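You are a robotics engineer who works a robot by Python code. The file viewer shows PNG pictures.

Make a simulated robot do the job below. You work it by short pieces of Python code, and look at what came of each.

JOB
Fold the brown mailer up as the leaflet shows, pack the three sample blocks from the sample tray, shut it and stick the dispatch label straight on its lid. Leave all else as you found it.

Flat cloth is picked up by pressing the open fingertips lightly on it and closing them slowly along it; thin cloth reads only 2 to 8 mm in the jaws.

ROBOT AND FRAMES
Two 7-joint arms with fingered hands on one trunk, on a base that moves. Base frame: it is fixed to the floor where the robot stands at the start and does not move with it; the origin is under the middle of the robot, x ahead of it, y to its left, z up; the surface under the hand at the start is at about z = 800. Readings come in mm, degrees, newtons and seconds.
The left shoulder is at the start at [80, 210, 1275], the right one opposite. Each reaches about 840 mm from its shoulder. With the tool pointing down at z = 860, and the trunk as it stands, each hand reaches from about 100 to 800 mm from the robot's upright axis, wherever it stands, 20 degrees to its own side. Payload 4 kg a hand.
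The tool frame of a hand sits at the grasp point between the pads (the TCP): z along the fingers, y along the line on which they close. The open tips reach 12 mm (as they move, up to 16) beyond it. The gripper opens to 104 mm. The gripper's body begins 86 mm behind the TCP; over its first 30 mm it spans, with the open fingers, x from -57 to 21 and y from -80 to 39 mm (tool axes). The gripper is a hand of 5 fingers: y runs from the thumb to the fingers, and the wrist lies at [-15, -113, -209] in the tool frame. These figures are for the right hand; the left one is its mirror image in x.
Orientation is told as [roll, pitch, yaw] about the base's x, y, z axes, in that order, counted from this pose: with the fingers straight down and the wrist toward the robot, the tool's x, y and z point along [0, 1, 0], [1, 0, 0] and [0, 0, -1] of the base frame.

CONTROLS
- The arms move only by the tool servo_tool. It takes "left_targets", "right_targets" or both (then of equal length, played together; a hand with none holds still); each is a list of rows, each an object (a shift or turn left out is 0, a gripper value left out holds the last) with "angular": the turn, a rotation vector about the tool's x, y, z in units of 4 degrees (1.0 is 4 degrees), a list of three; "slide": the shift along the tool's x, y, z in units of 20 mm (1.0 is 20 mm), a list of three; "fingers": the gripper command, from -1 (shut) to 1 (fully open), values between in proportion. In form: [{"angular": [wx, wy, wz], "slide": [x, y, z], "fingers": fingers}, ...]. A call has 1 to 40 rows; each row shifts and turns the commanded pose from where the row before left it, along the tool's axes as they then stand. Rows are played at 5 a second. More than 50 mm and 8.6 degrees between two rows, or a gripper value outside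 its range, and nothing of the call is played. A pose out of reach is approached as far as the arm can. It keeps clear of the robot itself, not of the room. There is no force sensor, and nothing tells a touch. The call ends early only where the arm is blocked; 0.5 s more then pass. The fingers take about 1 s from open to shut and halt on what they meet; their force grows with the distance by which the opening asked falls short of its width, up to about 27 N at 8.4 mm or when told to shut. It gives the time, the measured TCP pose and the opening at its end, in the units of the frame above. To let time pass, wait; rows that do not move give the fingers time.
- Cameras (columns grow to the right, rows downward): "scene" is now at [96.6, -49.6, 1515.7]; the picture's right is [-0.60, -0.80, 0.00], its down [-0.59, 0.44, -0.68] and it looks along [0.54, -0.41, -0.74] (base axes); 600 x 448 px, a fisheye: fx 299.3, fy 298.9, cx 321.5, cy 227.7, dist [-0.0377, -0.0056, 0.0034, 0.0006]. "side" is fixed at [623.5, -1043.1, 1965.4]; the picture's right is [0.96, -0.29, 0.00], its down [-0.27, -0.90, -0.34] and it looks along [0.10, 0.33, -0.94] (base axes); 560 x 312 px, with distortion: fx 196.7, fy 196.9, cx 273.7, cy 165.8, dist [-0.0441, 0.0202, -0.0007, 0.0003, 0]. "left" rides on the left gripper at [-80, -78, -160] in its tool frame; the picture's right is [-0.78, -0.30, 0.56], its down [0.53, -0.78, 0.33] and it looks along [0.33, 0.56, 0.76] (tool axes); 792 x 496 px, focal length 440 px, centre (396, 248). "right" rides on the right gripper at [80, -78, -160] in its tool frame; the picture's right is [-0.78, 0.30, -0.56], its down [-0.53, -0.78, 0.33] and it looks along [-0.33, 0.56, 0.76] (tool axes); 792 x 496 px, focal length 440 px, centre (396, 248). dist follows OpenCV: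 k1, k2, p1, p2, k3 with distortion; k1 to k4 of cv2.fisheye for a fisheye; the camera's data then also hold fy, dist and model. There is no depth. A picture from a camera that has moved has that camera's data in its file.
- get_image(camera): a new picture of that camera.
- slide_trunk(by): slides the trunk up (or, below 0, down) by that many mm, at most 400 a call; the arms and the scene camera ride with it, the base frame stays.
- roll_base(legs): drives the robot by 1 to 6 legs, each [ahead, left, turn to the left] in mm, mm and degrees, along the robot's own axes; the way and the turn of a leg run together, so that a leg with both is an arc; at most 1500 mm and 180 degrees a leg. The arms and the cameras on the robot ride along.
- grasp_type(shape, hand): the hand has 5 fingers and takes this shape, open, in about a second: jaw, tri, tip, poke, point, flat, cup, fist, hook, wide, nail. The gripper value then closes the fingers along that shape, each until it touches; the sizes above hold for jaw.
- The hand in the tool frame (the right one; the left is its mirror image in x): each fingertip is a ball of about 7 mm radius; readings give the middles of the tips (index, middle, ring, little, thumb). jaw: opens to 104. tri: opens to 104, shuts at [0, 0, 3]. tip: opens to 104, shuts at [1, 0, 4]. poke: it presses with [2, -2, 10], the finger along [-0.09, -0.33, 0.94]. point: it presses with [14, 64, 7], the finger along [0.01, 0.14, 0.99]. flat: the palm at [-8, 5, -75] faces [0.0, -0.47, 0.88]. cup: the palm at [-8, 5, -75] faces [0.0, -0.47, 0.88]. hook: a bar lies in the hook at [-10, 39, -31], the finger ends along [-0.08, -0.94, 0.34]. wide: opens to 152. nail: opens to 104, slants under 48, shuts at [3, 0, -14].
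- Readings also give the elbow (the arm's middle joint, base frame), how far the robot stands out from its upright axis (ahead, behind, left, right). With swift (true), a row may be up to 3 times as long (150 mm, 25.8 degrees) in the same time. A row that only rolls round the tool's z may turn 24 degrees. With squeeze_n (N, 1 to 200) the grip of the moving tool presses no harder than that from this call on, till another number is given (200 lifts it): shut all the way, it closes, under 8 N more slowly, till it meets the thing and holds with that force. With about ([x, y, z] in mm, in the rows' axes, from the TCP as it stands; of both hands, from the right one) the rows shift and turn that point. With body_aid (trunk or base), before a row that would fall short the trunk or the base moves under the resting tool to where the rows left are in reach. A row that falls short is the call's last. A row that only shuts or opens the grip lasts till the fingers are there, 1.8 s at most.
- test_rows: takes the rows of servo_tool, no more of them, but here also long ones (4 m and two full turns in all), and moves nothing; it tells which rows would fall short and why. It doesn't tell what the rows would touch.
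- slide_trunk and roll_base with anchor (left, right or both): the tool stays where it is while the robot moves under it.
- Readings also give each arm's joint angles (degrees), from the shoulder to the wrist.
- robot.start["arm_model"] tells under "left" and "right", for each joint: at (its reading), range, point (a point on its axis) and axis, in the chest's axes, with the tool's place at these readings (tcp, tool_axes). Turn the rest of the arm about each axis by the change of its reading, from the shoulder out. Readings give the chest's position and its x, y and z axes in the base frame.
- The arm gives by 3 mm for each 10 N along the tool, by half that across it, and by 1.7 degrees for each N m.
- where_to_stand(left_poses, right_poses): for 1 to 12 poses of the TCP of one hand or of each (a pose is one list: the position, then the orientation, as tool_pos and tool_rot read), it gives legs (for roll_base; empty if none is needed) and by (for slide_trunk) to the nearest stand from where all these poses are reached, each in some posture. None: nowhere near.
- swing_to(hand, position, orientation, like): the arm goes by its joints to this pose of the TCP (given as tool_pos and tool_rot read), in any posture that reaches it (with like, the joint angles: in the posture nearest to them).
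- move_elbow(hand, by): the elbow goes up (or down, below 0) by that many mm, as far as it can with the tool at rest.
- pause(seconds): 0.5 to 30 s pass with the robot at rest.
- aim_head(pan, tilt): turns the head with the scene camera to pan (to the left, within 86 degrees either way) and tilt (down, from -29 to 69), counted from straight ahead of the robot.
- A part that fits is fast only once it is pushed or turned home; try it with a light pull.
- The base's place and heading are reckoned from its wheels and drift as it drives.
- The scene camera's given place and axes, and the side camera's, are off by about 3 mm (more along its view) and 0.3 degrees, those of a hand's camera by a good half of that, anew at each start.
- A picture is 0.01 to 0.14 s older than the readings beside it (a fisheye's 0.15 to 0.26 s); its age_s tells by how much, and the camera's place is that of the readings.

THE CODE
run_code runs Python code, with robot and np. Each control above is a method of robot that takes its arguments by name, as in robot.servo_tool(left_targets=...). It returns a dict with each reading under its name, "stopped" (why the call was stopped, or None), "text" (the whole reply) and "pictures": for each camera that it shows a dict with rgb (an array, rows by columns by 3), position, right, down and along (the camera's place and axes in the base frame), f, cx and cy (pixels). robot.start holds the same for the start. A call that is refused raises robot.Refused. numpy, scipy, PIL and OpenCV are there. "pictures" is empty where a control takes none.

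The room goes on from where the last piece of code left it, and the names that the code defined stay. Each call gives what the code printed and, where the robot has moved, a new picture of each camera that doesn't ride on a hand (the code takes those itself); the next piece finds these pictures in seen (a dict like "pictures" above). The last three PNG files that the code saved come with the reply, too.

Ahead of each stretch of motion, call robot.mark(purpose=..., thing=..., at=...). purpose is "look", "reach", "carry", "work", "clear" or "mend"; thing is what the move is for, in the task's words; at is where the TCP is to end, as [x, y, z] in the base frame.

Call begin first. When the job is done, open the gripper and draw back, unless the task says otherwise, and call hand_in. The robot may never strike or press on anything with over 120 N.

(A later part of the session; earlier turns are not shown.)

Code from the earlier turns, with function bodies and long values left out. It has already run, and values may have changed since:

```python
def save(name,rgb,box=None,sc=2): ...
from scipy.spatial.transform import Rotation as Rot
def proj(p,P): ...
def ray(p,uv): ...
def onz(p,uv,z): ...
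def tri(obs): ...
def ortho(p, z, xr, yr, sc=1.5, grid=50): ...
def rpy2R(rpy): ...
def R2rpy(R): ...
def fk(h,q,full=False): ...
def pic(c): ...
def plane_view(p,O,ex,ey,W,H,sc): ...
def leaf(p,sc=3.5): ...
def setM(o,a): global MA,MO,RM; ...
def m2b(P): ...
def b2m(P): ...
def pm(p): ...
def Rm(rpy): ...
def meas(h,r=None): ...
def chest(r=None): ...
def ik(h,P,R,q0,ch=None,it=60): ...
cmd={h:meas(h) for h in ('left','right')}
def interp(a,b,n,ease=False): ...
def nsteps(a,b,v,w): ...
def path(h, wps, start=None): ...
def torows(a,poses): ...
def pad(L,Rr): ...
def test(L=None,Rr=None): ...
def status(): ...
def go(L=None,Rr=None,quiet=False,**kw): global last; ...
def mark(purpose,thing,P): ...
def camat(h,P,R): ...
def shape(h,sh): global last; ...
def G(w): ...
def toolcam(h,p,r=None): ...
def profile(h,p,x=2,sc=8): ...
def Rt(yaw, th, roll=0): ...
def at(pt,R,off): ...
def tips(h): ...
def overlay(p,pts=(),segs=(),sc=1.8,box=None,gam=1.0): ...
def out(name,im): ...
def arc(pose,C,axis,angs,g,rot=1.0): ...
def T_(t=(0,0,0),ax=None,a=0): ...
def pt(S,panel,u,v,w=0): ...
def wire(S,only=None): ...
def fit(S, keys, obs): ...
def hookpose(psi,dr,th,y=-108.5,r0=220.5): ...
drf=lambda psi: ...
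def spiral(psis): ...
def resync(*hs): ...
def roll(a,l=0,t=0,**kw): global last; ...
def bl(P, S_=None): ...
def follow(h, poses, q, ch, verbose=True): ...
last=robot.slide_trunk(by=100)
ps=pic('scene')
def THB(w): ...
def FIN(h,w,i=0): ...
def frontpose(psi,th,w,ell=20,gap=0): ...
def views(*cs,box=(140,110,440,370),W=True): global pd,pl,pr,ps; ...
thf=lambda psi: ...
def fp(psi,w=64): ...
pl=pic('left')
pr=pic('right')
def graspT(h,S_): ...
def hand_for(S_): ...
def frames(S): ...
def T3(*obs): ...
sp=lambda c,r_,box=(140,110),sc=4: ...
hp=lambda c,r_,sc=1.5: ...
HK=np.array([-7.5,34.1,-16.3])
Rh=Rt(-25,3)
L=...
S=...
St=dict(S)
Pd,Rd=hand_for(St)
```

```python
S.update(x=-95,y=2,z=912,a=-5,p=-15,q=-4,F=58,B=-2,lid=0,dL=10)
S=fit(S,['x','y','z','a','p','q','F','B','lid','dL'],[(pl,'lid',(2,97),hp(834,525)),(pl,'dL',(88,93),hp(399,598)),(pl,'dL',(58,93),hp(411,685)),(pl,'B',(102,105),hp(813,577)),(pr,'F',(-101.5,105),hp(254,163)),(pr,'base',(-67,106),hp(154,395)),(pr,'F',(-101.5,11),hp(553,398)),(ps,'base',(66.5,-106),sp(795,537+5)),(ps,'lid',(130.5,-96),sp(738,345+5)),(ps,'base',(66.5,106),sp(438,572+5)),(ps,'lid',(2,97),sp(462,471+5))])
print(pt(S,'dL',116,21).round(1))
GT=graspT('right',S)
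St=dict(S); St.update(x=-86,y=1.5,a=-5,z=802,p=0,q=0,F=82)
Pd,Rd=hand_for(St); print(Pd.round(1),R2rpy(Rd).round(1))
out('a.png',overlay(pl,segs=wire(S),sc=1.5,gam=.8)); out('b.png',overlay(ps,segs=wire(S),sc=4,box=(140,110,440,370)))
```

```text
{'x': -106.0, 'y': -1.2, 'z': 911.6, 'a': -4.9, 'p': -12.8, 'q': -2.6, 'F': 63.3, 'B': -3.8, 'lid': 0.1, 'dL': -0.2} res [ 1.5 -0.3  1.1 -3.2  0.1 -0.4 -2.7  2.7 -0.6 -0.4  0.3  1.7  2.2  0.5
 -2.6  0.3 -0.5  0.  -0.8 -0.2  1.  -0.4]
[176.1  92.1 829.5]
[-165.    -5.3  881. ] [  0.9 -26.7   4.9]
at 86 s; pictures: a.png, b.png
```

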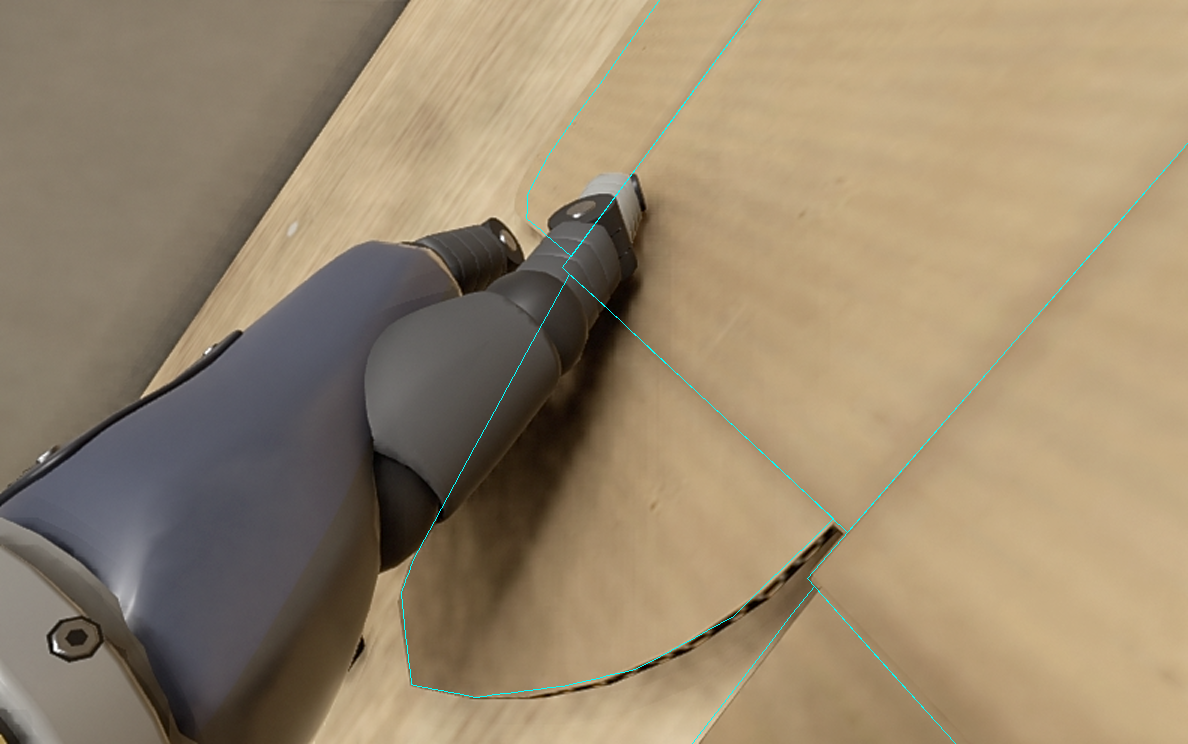

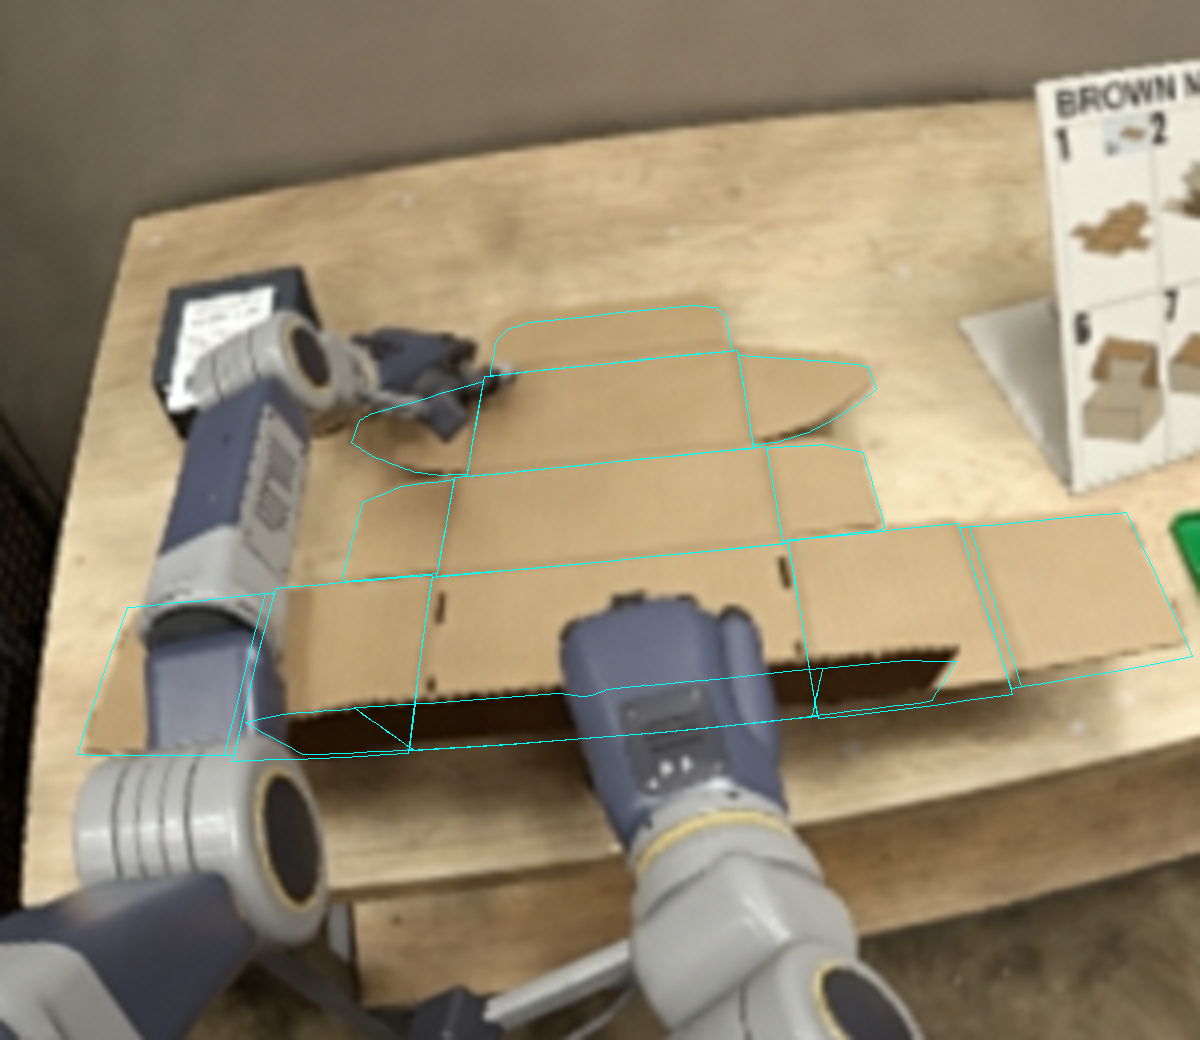

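```python
St.update(x=-90); Pd,Rd=hand_for(St)
Rr=path('right',[(Pd+[0,0,20],Rd,None,14),(Pd,Rd,None,7)])
L=path('left',[(at([188,94,819],Rh,HK),Rh,None,10,len(Rr))])
test(L,Rr)
mark('carry','brown mailer',Pd)
go(L,Rr); print(tips('left').round(1))
S.update(St); S.update(B=3,lid=6)
views()
```

```text
every row is in reach
left fingertips at the last pose, as now bent (base frame): [[723.0, -478.0, 821.0], [740.0, -468.0, 814.0], [749.0, -452.0, 819.0], [756.0, -432.0, 834.0], [700.0, -514.0, 846.0]]
right fingertips at the last pose, as now bent (base frame): [[366.0, -417.0, 878.0], [360.0, -433.0, 879.0], [351.0, -447.0, 881.0], [340.0, -460.0, 892.0], [353.0, -419.0, 876.0]]
left pos [158.6 117.6 803.1] rpy [  0.2  -3.2 -24.7] err [-2.5  2.8  2.2] [ 0.1 -0.3  0.3] w 40.1 hook q [ -6  52   9  26  15 -42 -36]
right pos [-170.9   -3.8  882.6] rpy [  1.  -26.2   5.2] err [-1.9  1.5  1.6] [0.  0.5 0.3] w 0.2 jaw q [ 10 -28 -47 111 -62 -38  48]
[[184.4  97.1 820.7]
 [196.3 112.8 815.6]
 [197.4 130.5 820.2]
 [195.2 152.2 835.5]
 [179.2  53.6 847.2]]
at 89 s; pictures: scene, side, a.png, b.png, c.png
```

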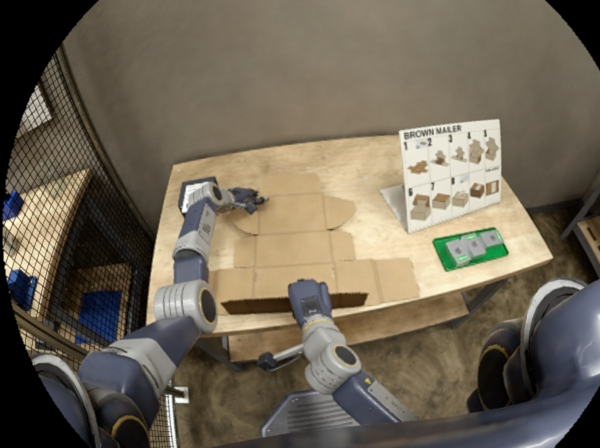

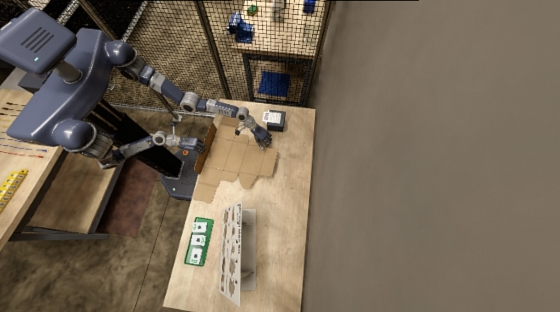

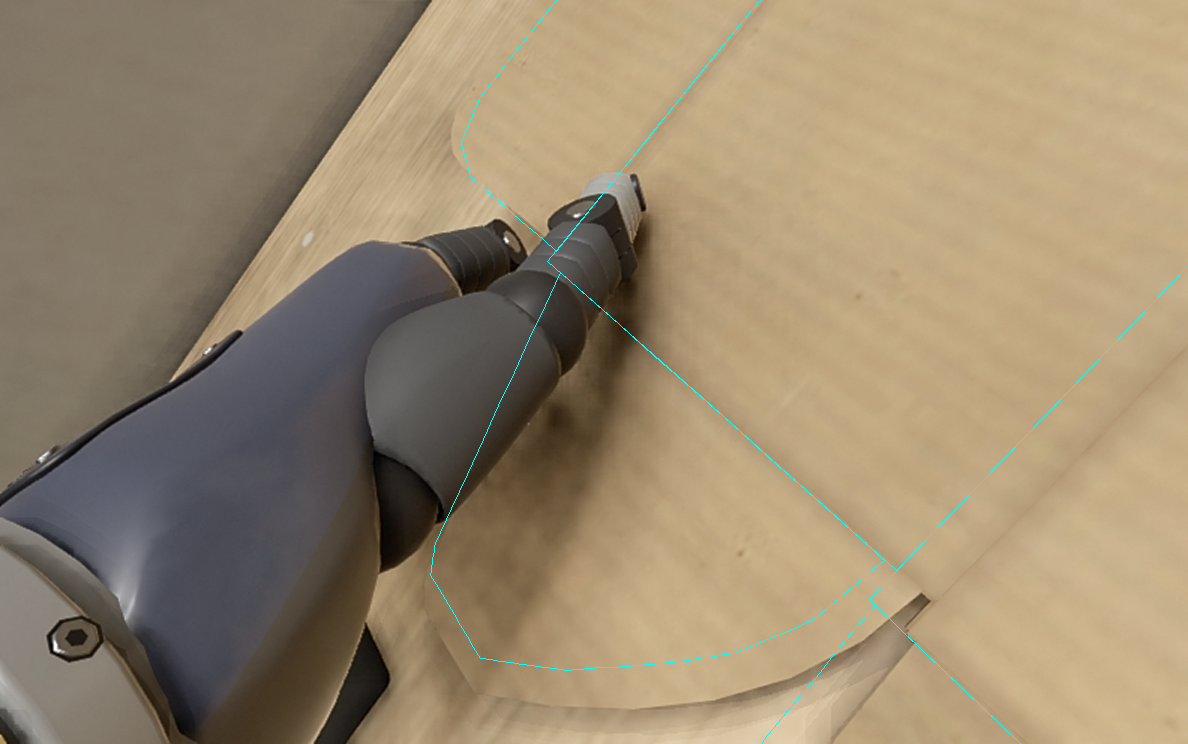

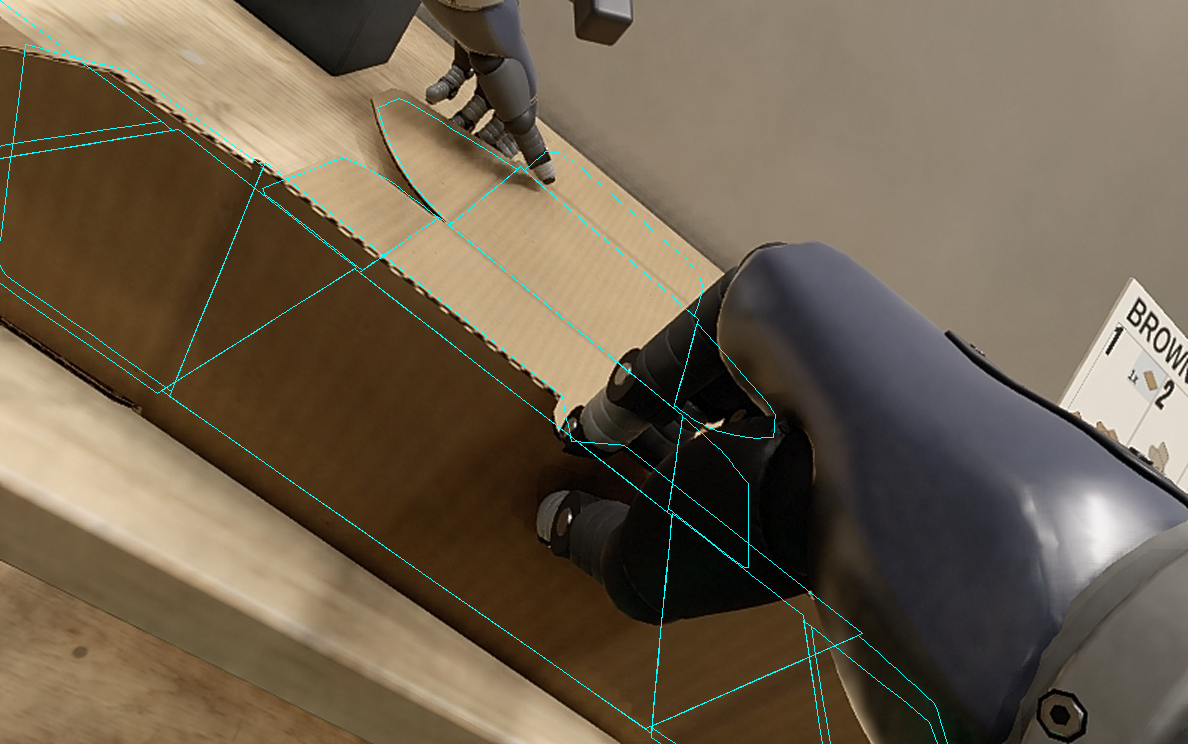

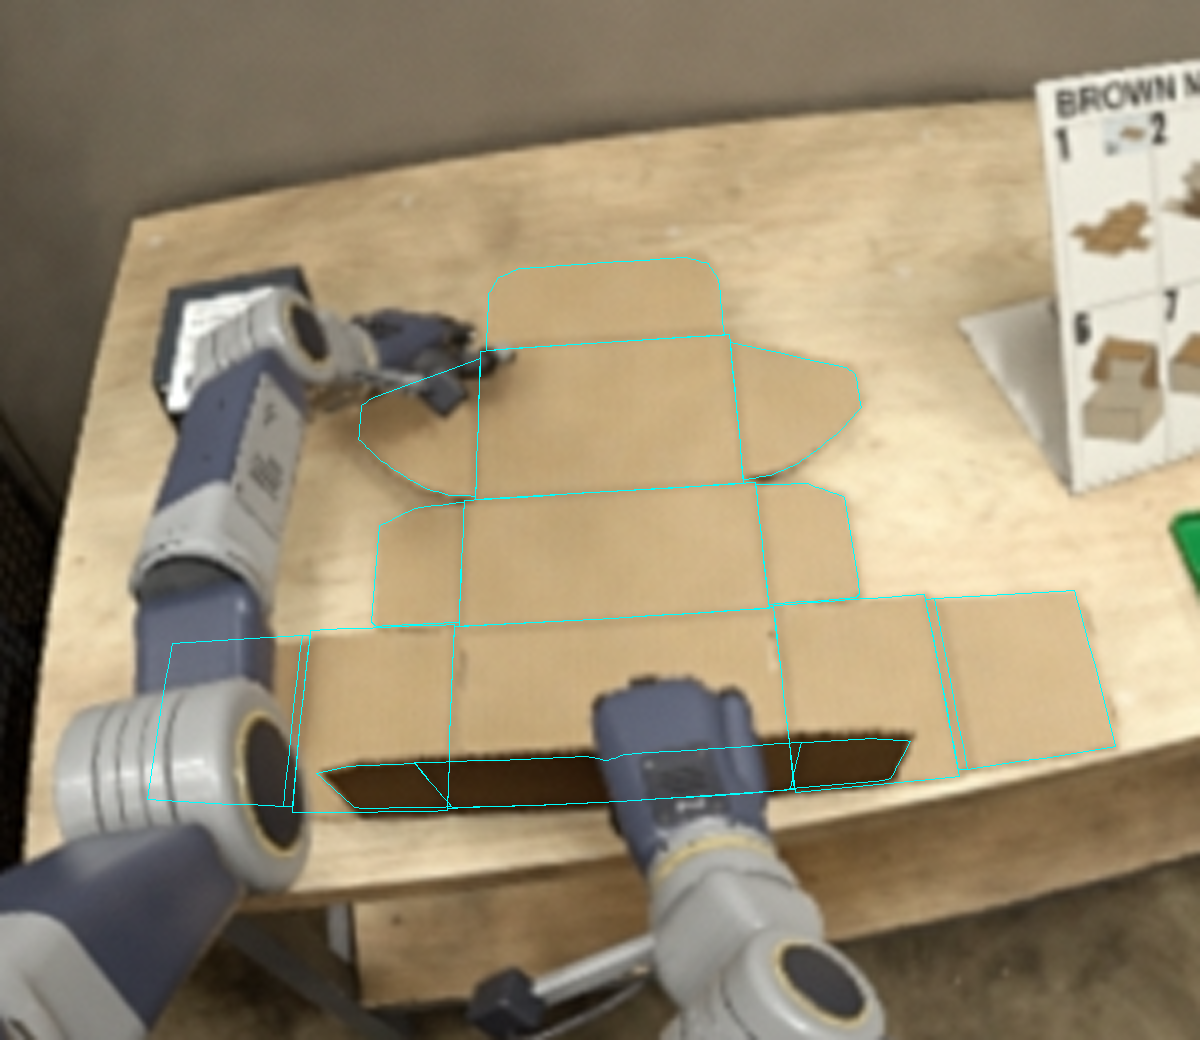

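```python
S.update(z=801,p=0,q=0)
S=fit(S,['x','y','a','F','B','lid','dL'],[(pl,'lid',(2,97),hp(922,595)),(pl,'dL',(88,93),hp(424,592)),(pl,'dL',(58,93),hp(479,694)),(pl,'B',(102,105),hp(906,626)),(pr,'F',(-101.5,105),hp(262,163)),(pr,'base',(-67,106),hp(140,410)),(pr,'lid',(2,97),hp(443,220)),(pr,'dL',(58,93),hp(372,100)),(ps,'base',(66.5,-106),sp(773,608+5)),(ps,'base',(66.5,106),sp(456,629+5))])
print(pt(S,'dL',116,21).round(1)); A=S['a']
RR=Rt(A+82,0)
Rhold=at(bl([18,-25,0]),RR,FIN('right',80,1)); Rhold[2]=808.0
print(Rhold)
P,R=cmd['right']
Rr=path('right',[(None,None,G(70),10,3),(P+[5,-5,42],Rt(A+15,15),None,15),(Rhold+[0,0,112],Rt(A+60,0),G(80),30),(Rhold+[0,0,85],RR,None,30),(Rhold+[0,0,15],None,None,25),(Rhold,None,None,5)])
test(None,Rr)
follow('right',[(p[0],p[1]) for p in Rr[3::3]],np.array(last['right_joint angles']),chest());
out('a.png',overlay(pl,segs=wire(S),sc=1.5,gam=.8))
```

```text
{'x': -98.9, 'y': 2.5, 'a': -5.1, 'F': 87.0, 'B': 4.7, 'lid': 6.2, 'dL': 1.2} res [-0.   0.1 -0.5  2.5 -0.3 -5.2 -1.   5.4  0.3  0.9  1.9 -0.8  2.8  3.2
  2.3  0.7 -0.4  1.7  0.2  0.9]
[192.9  94.5 831.7]
[-104.61674847  -67.29029769  808.        ]
every row is in reach
right fingertips at the last pose, as now bent (base frame): [[390.0, -497.0, 804.0], [403.0, -508.0, 805.0], [414.0, -520.0, 808.0], [426.0, -528.0, 821.0], [386.0, -511.0, 806.0]]
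r [-167.   -7.  895.] [ 11 -24 -48 114 -50 -45  38] miss 0.2 elbow [-602. -199.  986.] wrist [-350.  -45. 1044.]
r [-154.  -20.  923.] [ 11  -9 -45 121 -18 -66  13] miss 0.0 elbow [-528. -212.  960.] wrist [-300.  -78. 1102.]
r [-124.  -48.  921.] [ 18   6 -35 115  17 -80 -19] miss 0.2 elbow [-454. -225.  954.] wrist [-218. -140. 1120.]
r [-105.  -67.  911.] [ 21  20 -33 101  38 -90 -40] miss 0.0 elbow [-391. -249.  966.] wrist [-144. -175. 1120.]
r [-105.  -67.  870.] [ 22  21 -34  91  45 -89 -58] miss 0.0 elbow [-386. -254.  968.] wrist [-116. -181. 1079.]
r [-105.  -67.  818.] [ 23  18 -35  84  43 -82 -64] miss 0.0 elbow [-402. -248.  963.] wrist [-116. -181. 1027.]
at 89 s; pictures: scene, side, a.png
```

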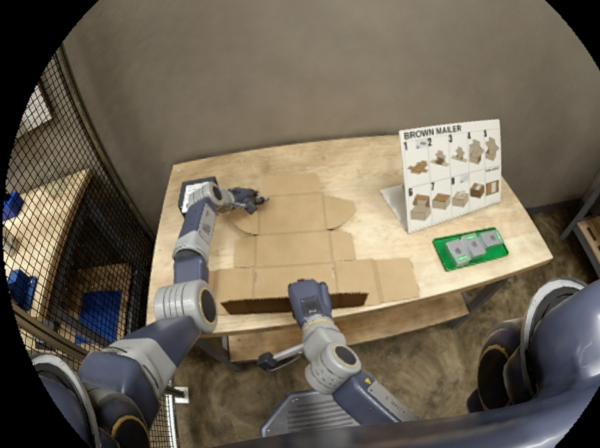

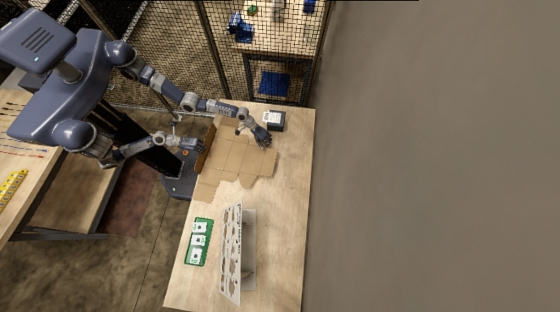

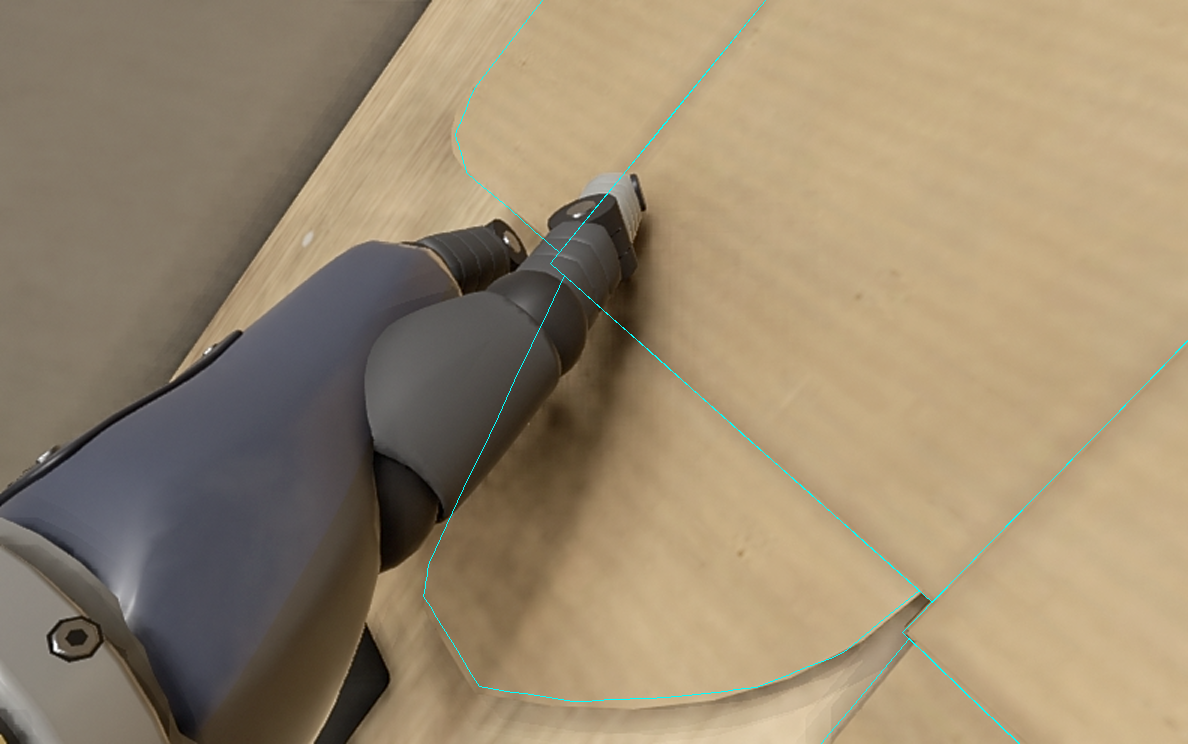

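```python
Rr=path('right',[(None,None,G(70),10,3),(P+[-4,-3,52],Rt(A+12,15),None,15),(Rhold+[0,0,118],Rt(A+60,0),G(80),30),(Rhold+[0,0,85],RR,None,30),(Rhold+[0,0,15],None,None,25),(Rhold,None,None,5)])
mark('reach','brown mailer',Rhold)
go(None,Rr); print(tips('right').round(1)[[0,1,4]])
views()
```

```text
left pos [158.2 115.1 802.7] rpy [  0.2  -3.2 -25.2] err [-2.9  0.3  1.8] [ 0.1 -0.3 -0.2] w 40.1 hook q [ -6  52   9  26  16 -42 -36]
right pos [-104.7  -65.6  814.3] rpy [-0.3 -0.4 76.7] err [-0.1  1.7  6.3] [ 0.3 -0.4 -0.2] w 79.5 jaw q [ 29  18 -44  84  45 -79 -63]
[[ -99.9  -18.3  810.6]
 [ -83.4  -23.6  811.9]
 [-117.  -113.3  810.8]]
at 95 s; pictures: scene, side, a.png, b.png, c.png
```

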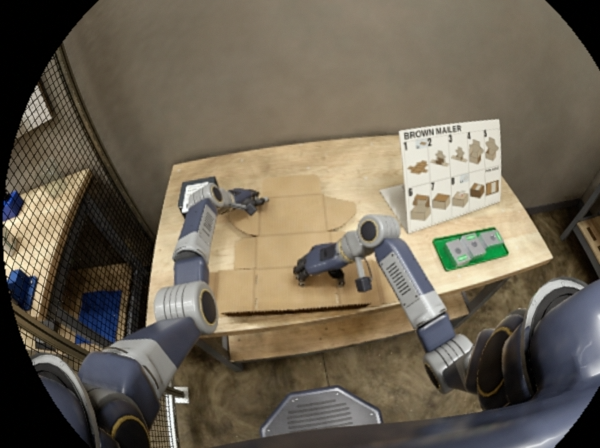

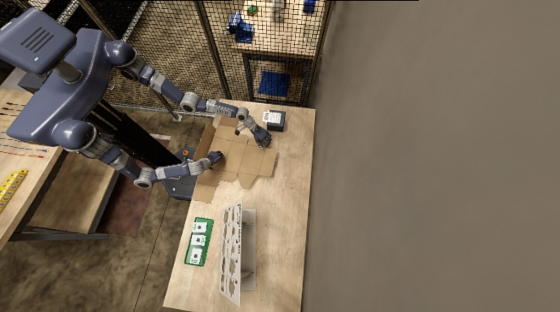

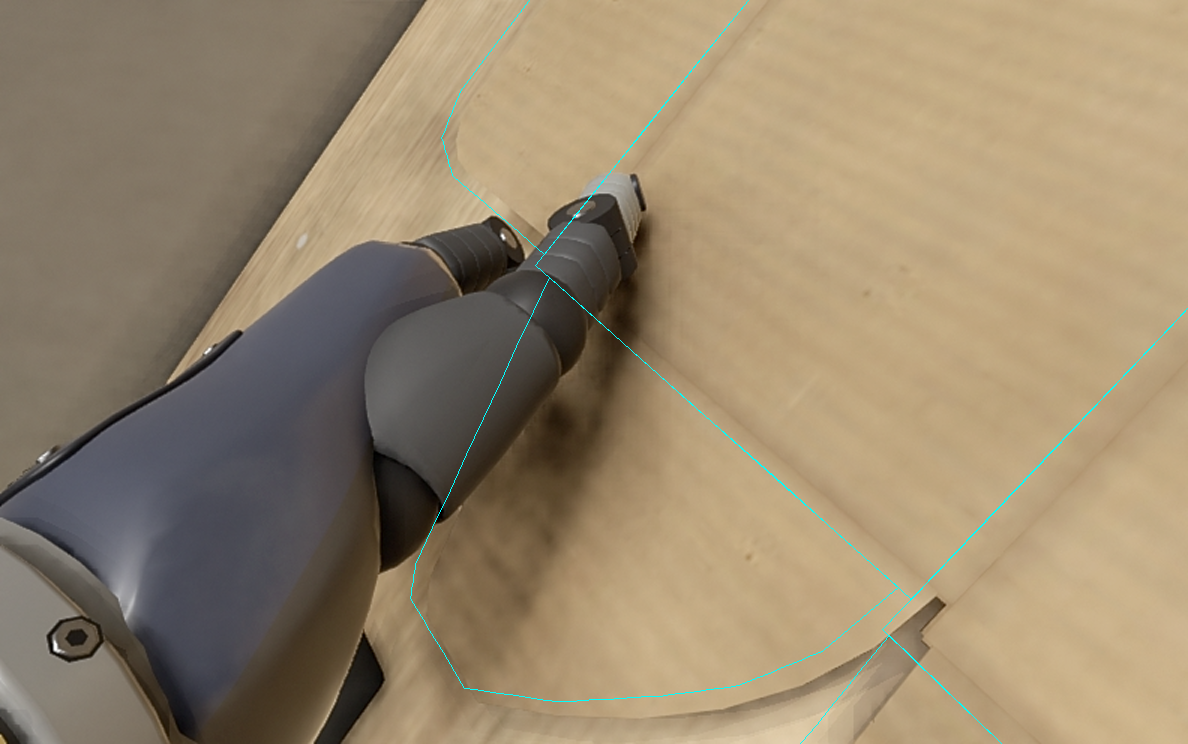

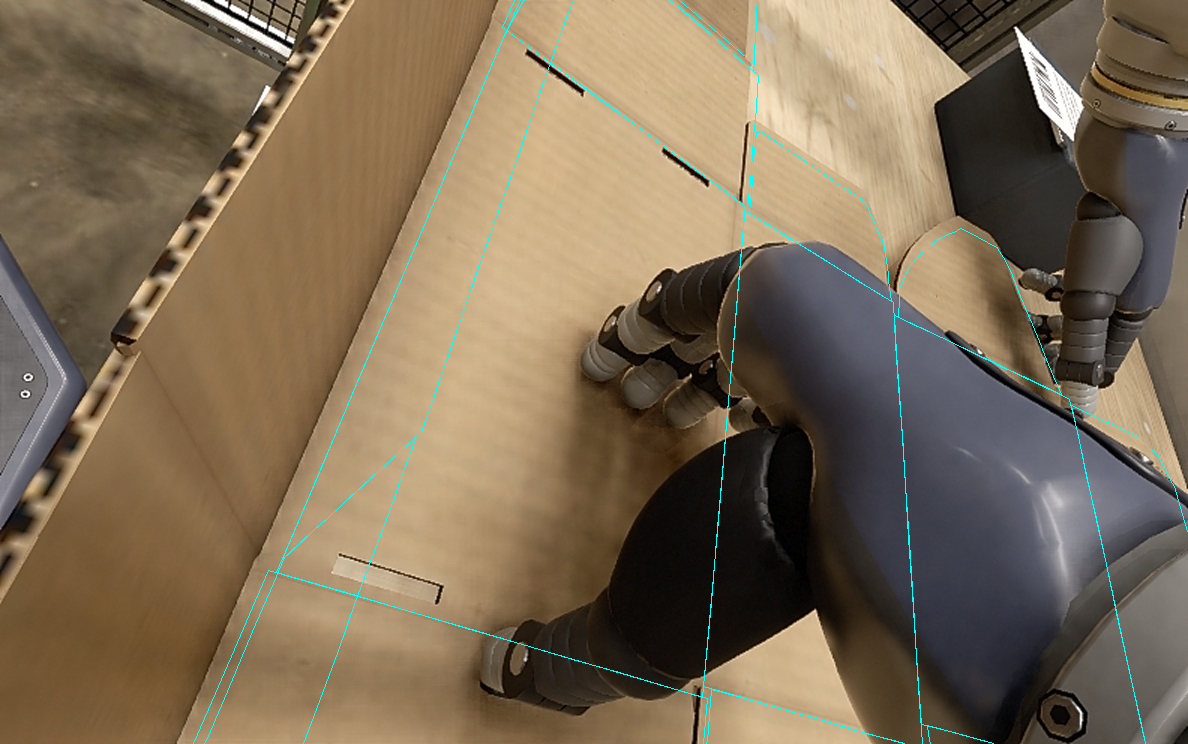

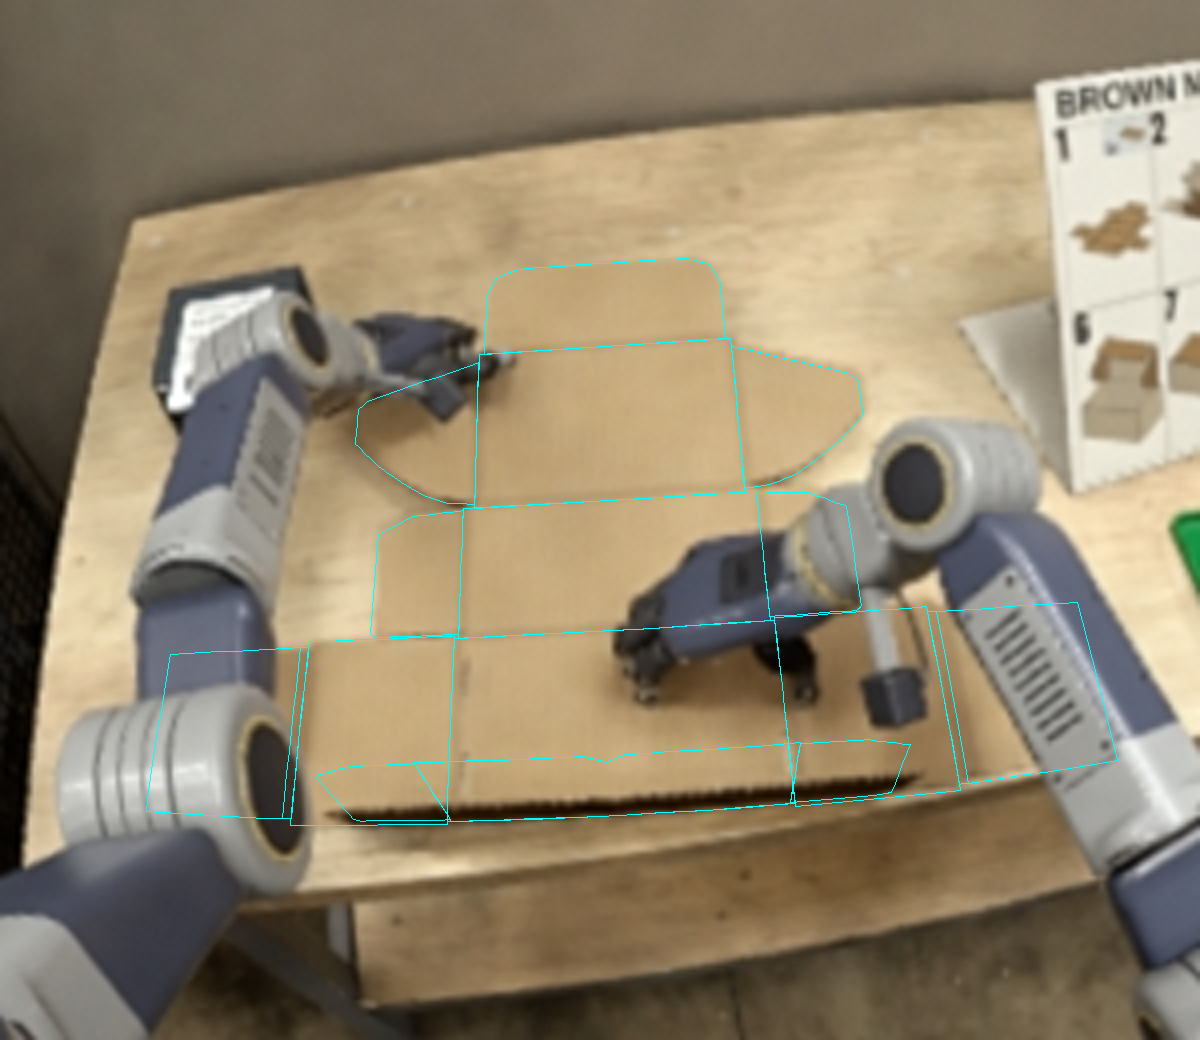

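```python
S=fit(S,['x','y','a','F','B','lid','dL'],[(pl,'lid',(2,97),hp(937,598)),(pl,'dL',(88,93),hp(424,600)),(pl,'dL',(58,93),hp(479,702)),(pl,'B',(102,105),hp(922,636)),(pr,'F',(-101.5,-105),hp(120,338)),(pr,'base',(-66.5,-105),hp(261,552)),(pr,'base',(69,106),hp(741,202)),(pr,'base',(-21,-104.5),hp(437,603)),(pr,'base',(69,-106),hp(698,688))])
A=S['a']; ay=np.array([np.sin(np.radians(A)),-np.cos(np.radians(A)),0])   # hinge axis (toward -y)
fd=np.linalg.inv(frames(S)['dL']); print('tip in flap frame',(fd@np.r_[tips('left')[0],1])[:3].round(1), 'cmd',(fd@np.r_[cmd['left'][0]+cmd['left'][1]@HK,1])[:3].round(1))
off=tips('left')[0]-(cmd['left'][0]+cmd['left'][1]@HK)
def hook1(B,lid,u,frac=0.62):
    Q=dict(S); Q.update(B=B,lid=lid,dL=4)
    tip=pt(Q,'dL',u,21,-9.5)-off
    R=Rot.from_rotvec(ay*np.radians(frac*(B+lid-S['B']-S['lid']))).as_matrix()@Rh
    return at(tip,R,HK),R,1.0
Bs=np.r_[5,7,10,14,19,np.arange(25,83,6.3)]
L=[hook1(B,np.interp(B,[3,25,80],[8,18,20]),np.interp(B,[5,25,50],[108,102,98])) for B in Bs]
print([np.linalg.norm(L[i+1][0]-L[i][0]).round() for i in range(len(L)-1)],L[0][0],cmd['left'][0],L[-1][0])
test(L)
follow('left',[(p[0],p[1]) for p in L[2::3]],np.array(last['left_joint angles']),chest());
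```

```text
{'x': -103.3, 'y': 1.8, 'a': -5.6, 'F': 72.4, 'B': -2.2, 'lid': 15.1, 'dL': 7.9} res [-0.4  3.4 -1.8  1.9  1.2 -3.9 -1.4  2.7  0.7 -2.4 -1.7  1.9  1.2  5.5
  0.8  3.5 -1.   3.8]
tip in flap frame [109.9  22.   -4. ] cmd [114.1  22.6  -6.9]
[np.float64(8.0), np.float64(12.0), np.float64(16.0), np.float64(19.0), np.float64(23.0), np.float64(20.0), np.float64(20.0), np.float64(20.0), np.float64(20.0), np.float64(20.0), np.float64(20.0), np.float64(20.0), np.float64(20.0), np.float64(20.0)] [160.34247743 114.20051267 807.96743451] [161.08004528 114.82831543 800.93768248] [-18.00149833 131.54317427 964.27941685]
every row is in reach
left fingertips at the last pose, as now bent (base frame): [[543.0, -375.0, 999.0], [561.0, -366.0, 1003.0], [566.0, -348.0, 1005.0], [564.0, -322.0, 1011.0], [502.0, -401.0, 1012.0]]
l [156. 115. 827.] [ -7  46   9  38  16 -43 -36] miss 0.2 elbow [-268.  184. 1033.] wrist [  32.  183. 1020.]
l [132. 117. 880.] [ -9  32  10  64  21 -42 -38] miss 0.1 elbow [-330.  186.  989.] wrist [ -34.  189. 1036.]
l [ 91. 121. 924.] [-10  19  10  82  27 -36 -43] miss 0.1 elbow [-393.  194.  964.] wrist [-103.  196. 1041.]
l [ 40. 126. 954.] [ -9   5   8  96  42 -25 -56] miss 0.2 elbow [-466.  207.  953.] wrist [-174.  202. 1026.]
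l [-18. 132. 964.] [ -10  -10    8  101   99  -16 -113] miss 0.0 elbow [-542.  220.  962.] wrist [-242.  209.  989.]
at 95 s; pictures: scene, side
```

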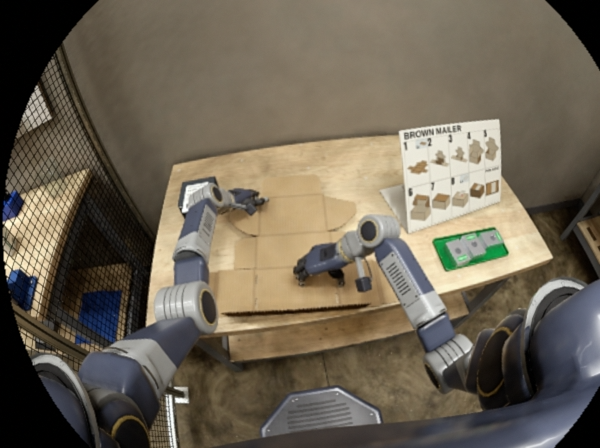

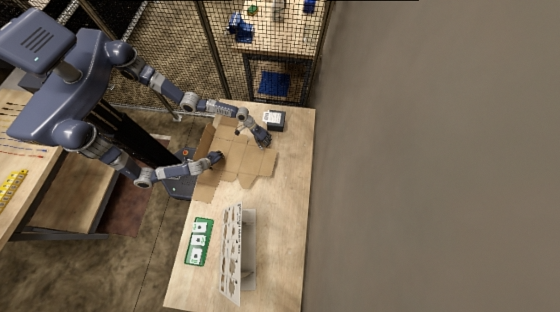

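```python
L=[hook1(B,np.interp(B,[3,25,80],[10,18,20]),np.interp(B,[5,25,50],[106,101,98]),0.52) for B in Bs]
mark('work','brown mailer',L[-1][0])
go(L[:7]); print(Bs[6],tips('left').round(1)[[0,4]])
S.update(B=Bs[6],lid=18,dL=4)
views()
```

```text
left pos [115.7 120.1 899.2] rpy [  6.9 -21.1 -26. ] err [-2.   1.7  2.1] [ 0.1 -0.3  0.5] w 40.1 hook q [ -9  28   9  72  19 -46 -35]
right pos [-105.   -65.3  814.8] rpy [-0.3 -0.5 76.8] err [-0.3  2.   6.8] [ 0.4 -0.4 -0.1] w 81.7 jaw q [ 29  18 -44  84  46 -79 -63]
31.3 [[134.   99.2 925.8]
 [120.7  57.5 949.5]]
at 97 s; pictures: scene, side, a.png, b.png, c.png
```

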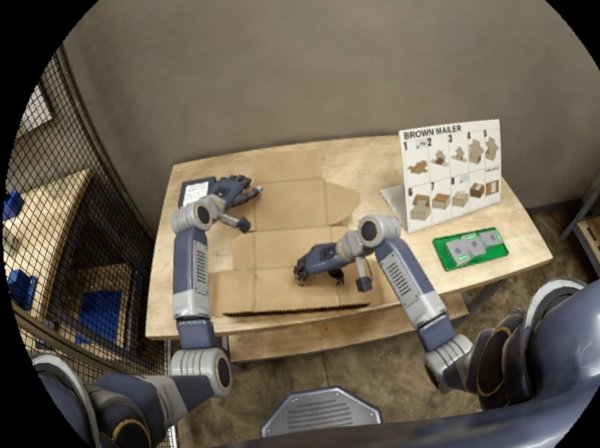

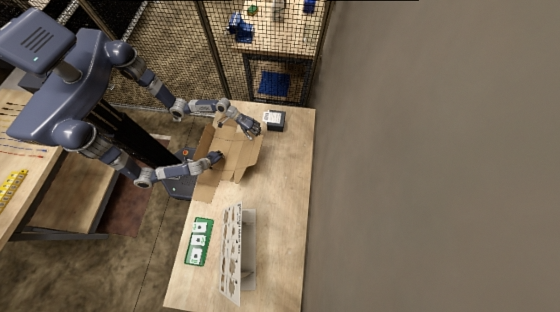

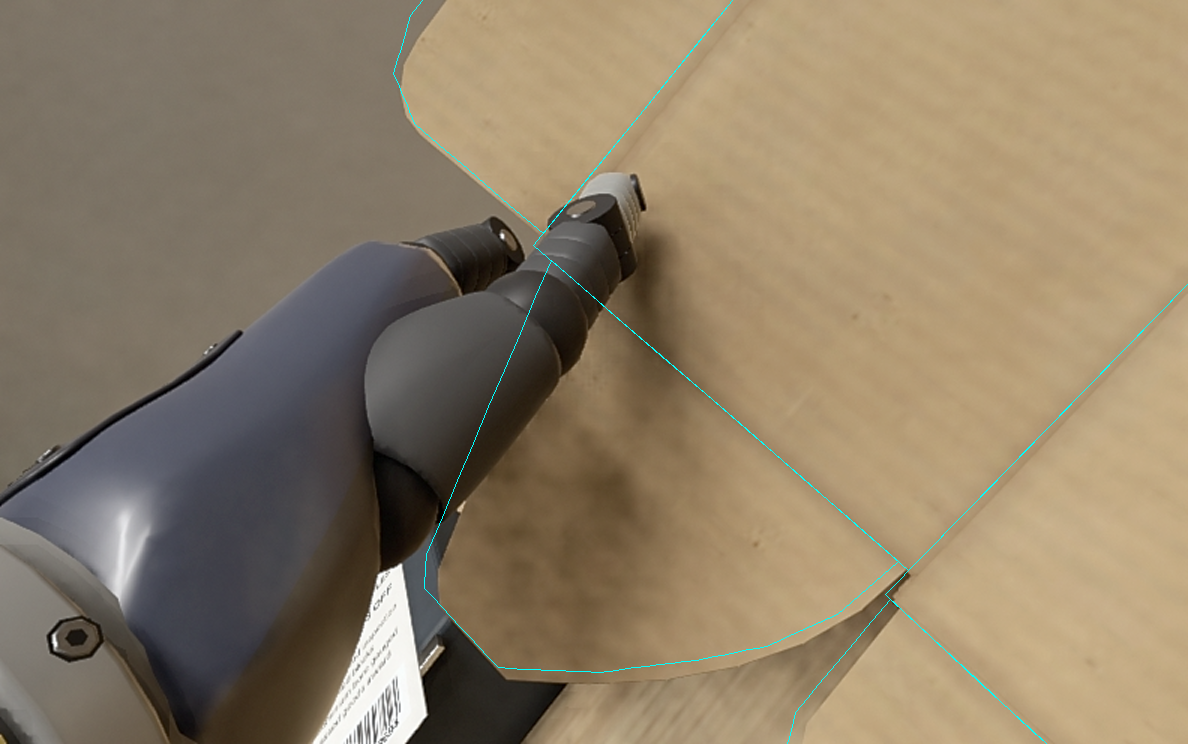

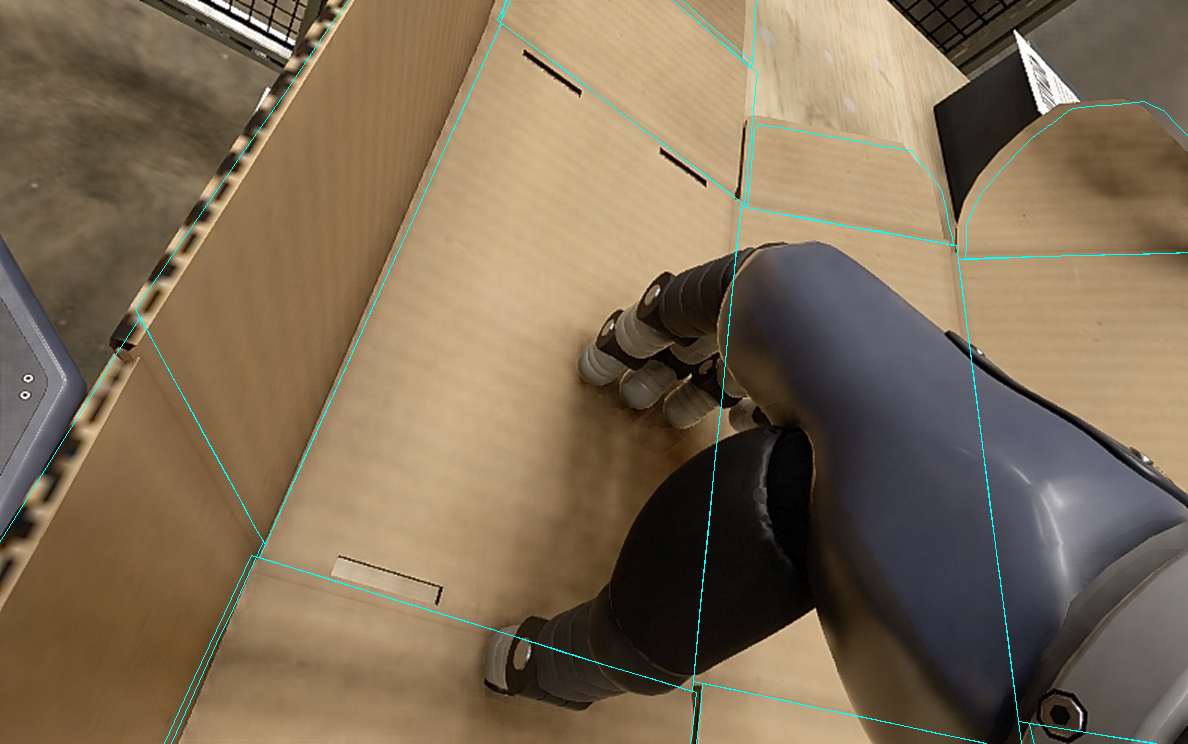

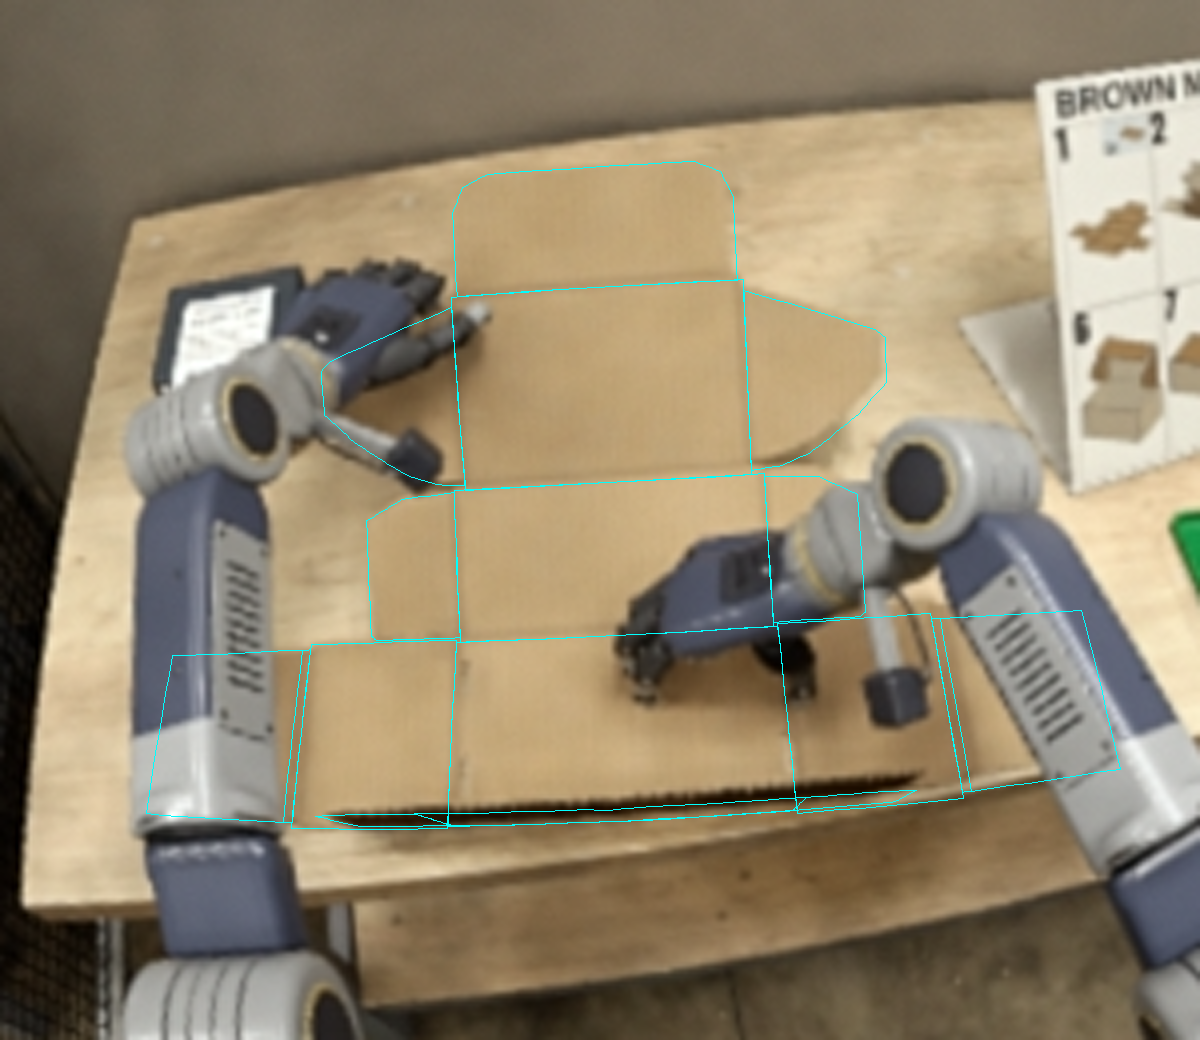

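```python
Sref=dict(S); Sref.update(B=-2.2,lid=15.1)
def hook1(B,lid,u,frac=0.52):
    Q=dict(S); Q.update(B=B,lid=lid,dL=4)
    tip=pt(Q,'dL',u,21,-9.5)-off
    R=Rot.from_rotvec(ay*np.radians(frac*(B+lid-12.9))).as_matrix()@Rh
    return at(tip,R,HK),R,1.0
L2=L[7:]+[hook1(77,16,99),hook1(71,13,100),hook1(65,10,100),hook1(60,8,100)]
go(L2)
Rside=at(bl([20,-196,0]),RR,FIN('right',80,1)); Rside[2]=808.0
Rr=path('right',[(cmd['right'][0]+[0,0,16],None,None,8),(Rside+[0,0,18],None,None,35),(Rside,None,None,6)])
mark('reach','brown mailer',Rside)
go(None,Rr)
S.update(B=60,lid=8)
views()
```

```text
left pos [ 58.9 124.3 948.6] rpy [ 10.8 -29.9 -28.1] err [-1.1  0.4  0.6] [ 0.1 -0.1  0.1] w 40.1 hook q [ -8  15   7  94  23 -45 -35]
right pos [-104.9  -65.5  814.6] rpy [-0.  -0.3 76.9] err [-0.3  1.8  6.6] [ 0.3 -0.1  0. ] w 77.7 jaw q [ 29  18 -44  84  46 -80 -63]
left pos [ 57.7 125.7 950. ] rpy [ 10.6 -30.1 -28.1] err [-2.4  1.8  2. ] [-0.1 -0.2 -0. ] w 40.1 hook q [ -8  15   7  94  23 -44 -35]
right pos [-123.9 -236.   814. ] rpy [-0.4 -0.5 76.9] err [-0.1  2.5  6. ] [ 0.4 -0.5  0. ] w 79.4 jaw q [ 51  19 -36  82  49 -96 -87]
at 103 s; pictures: scene, side, a.png, b.png, c.png
```

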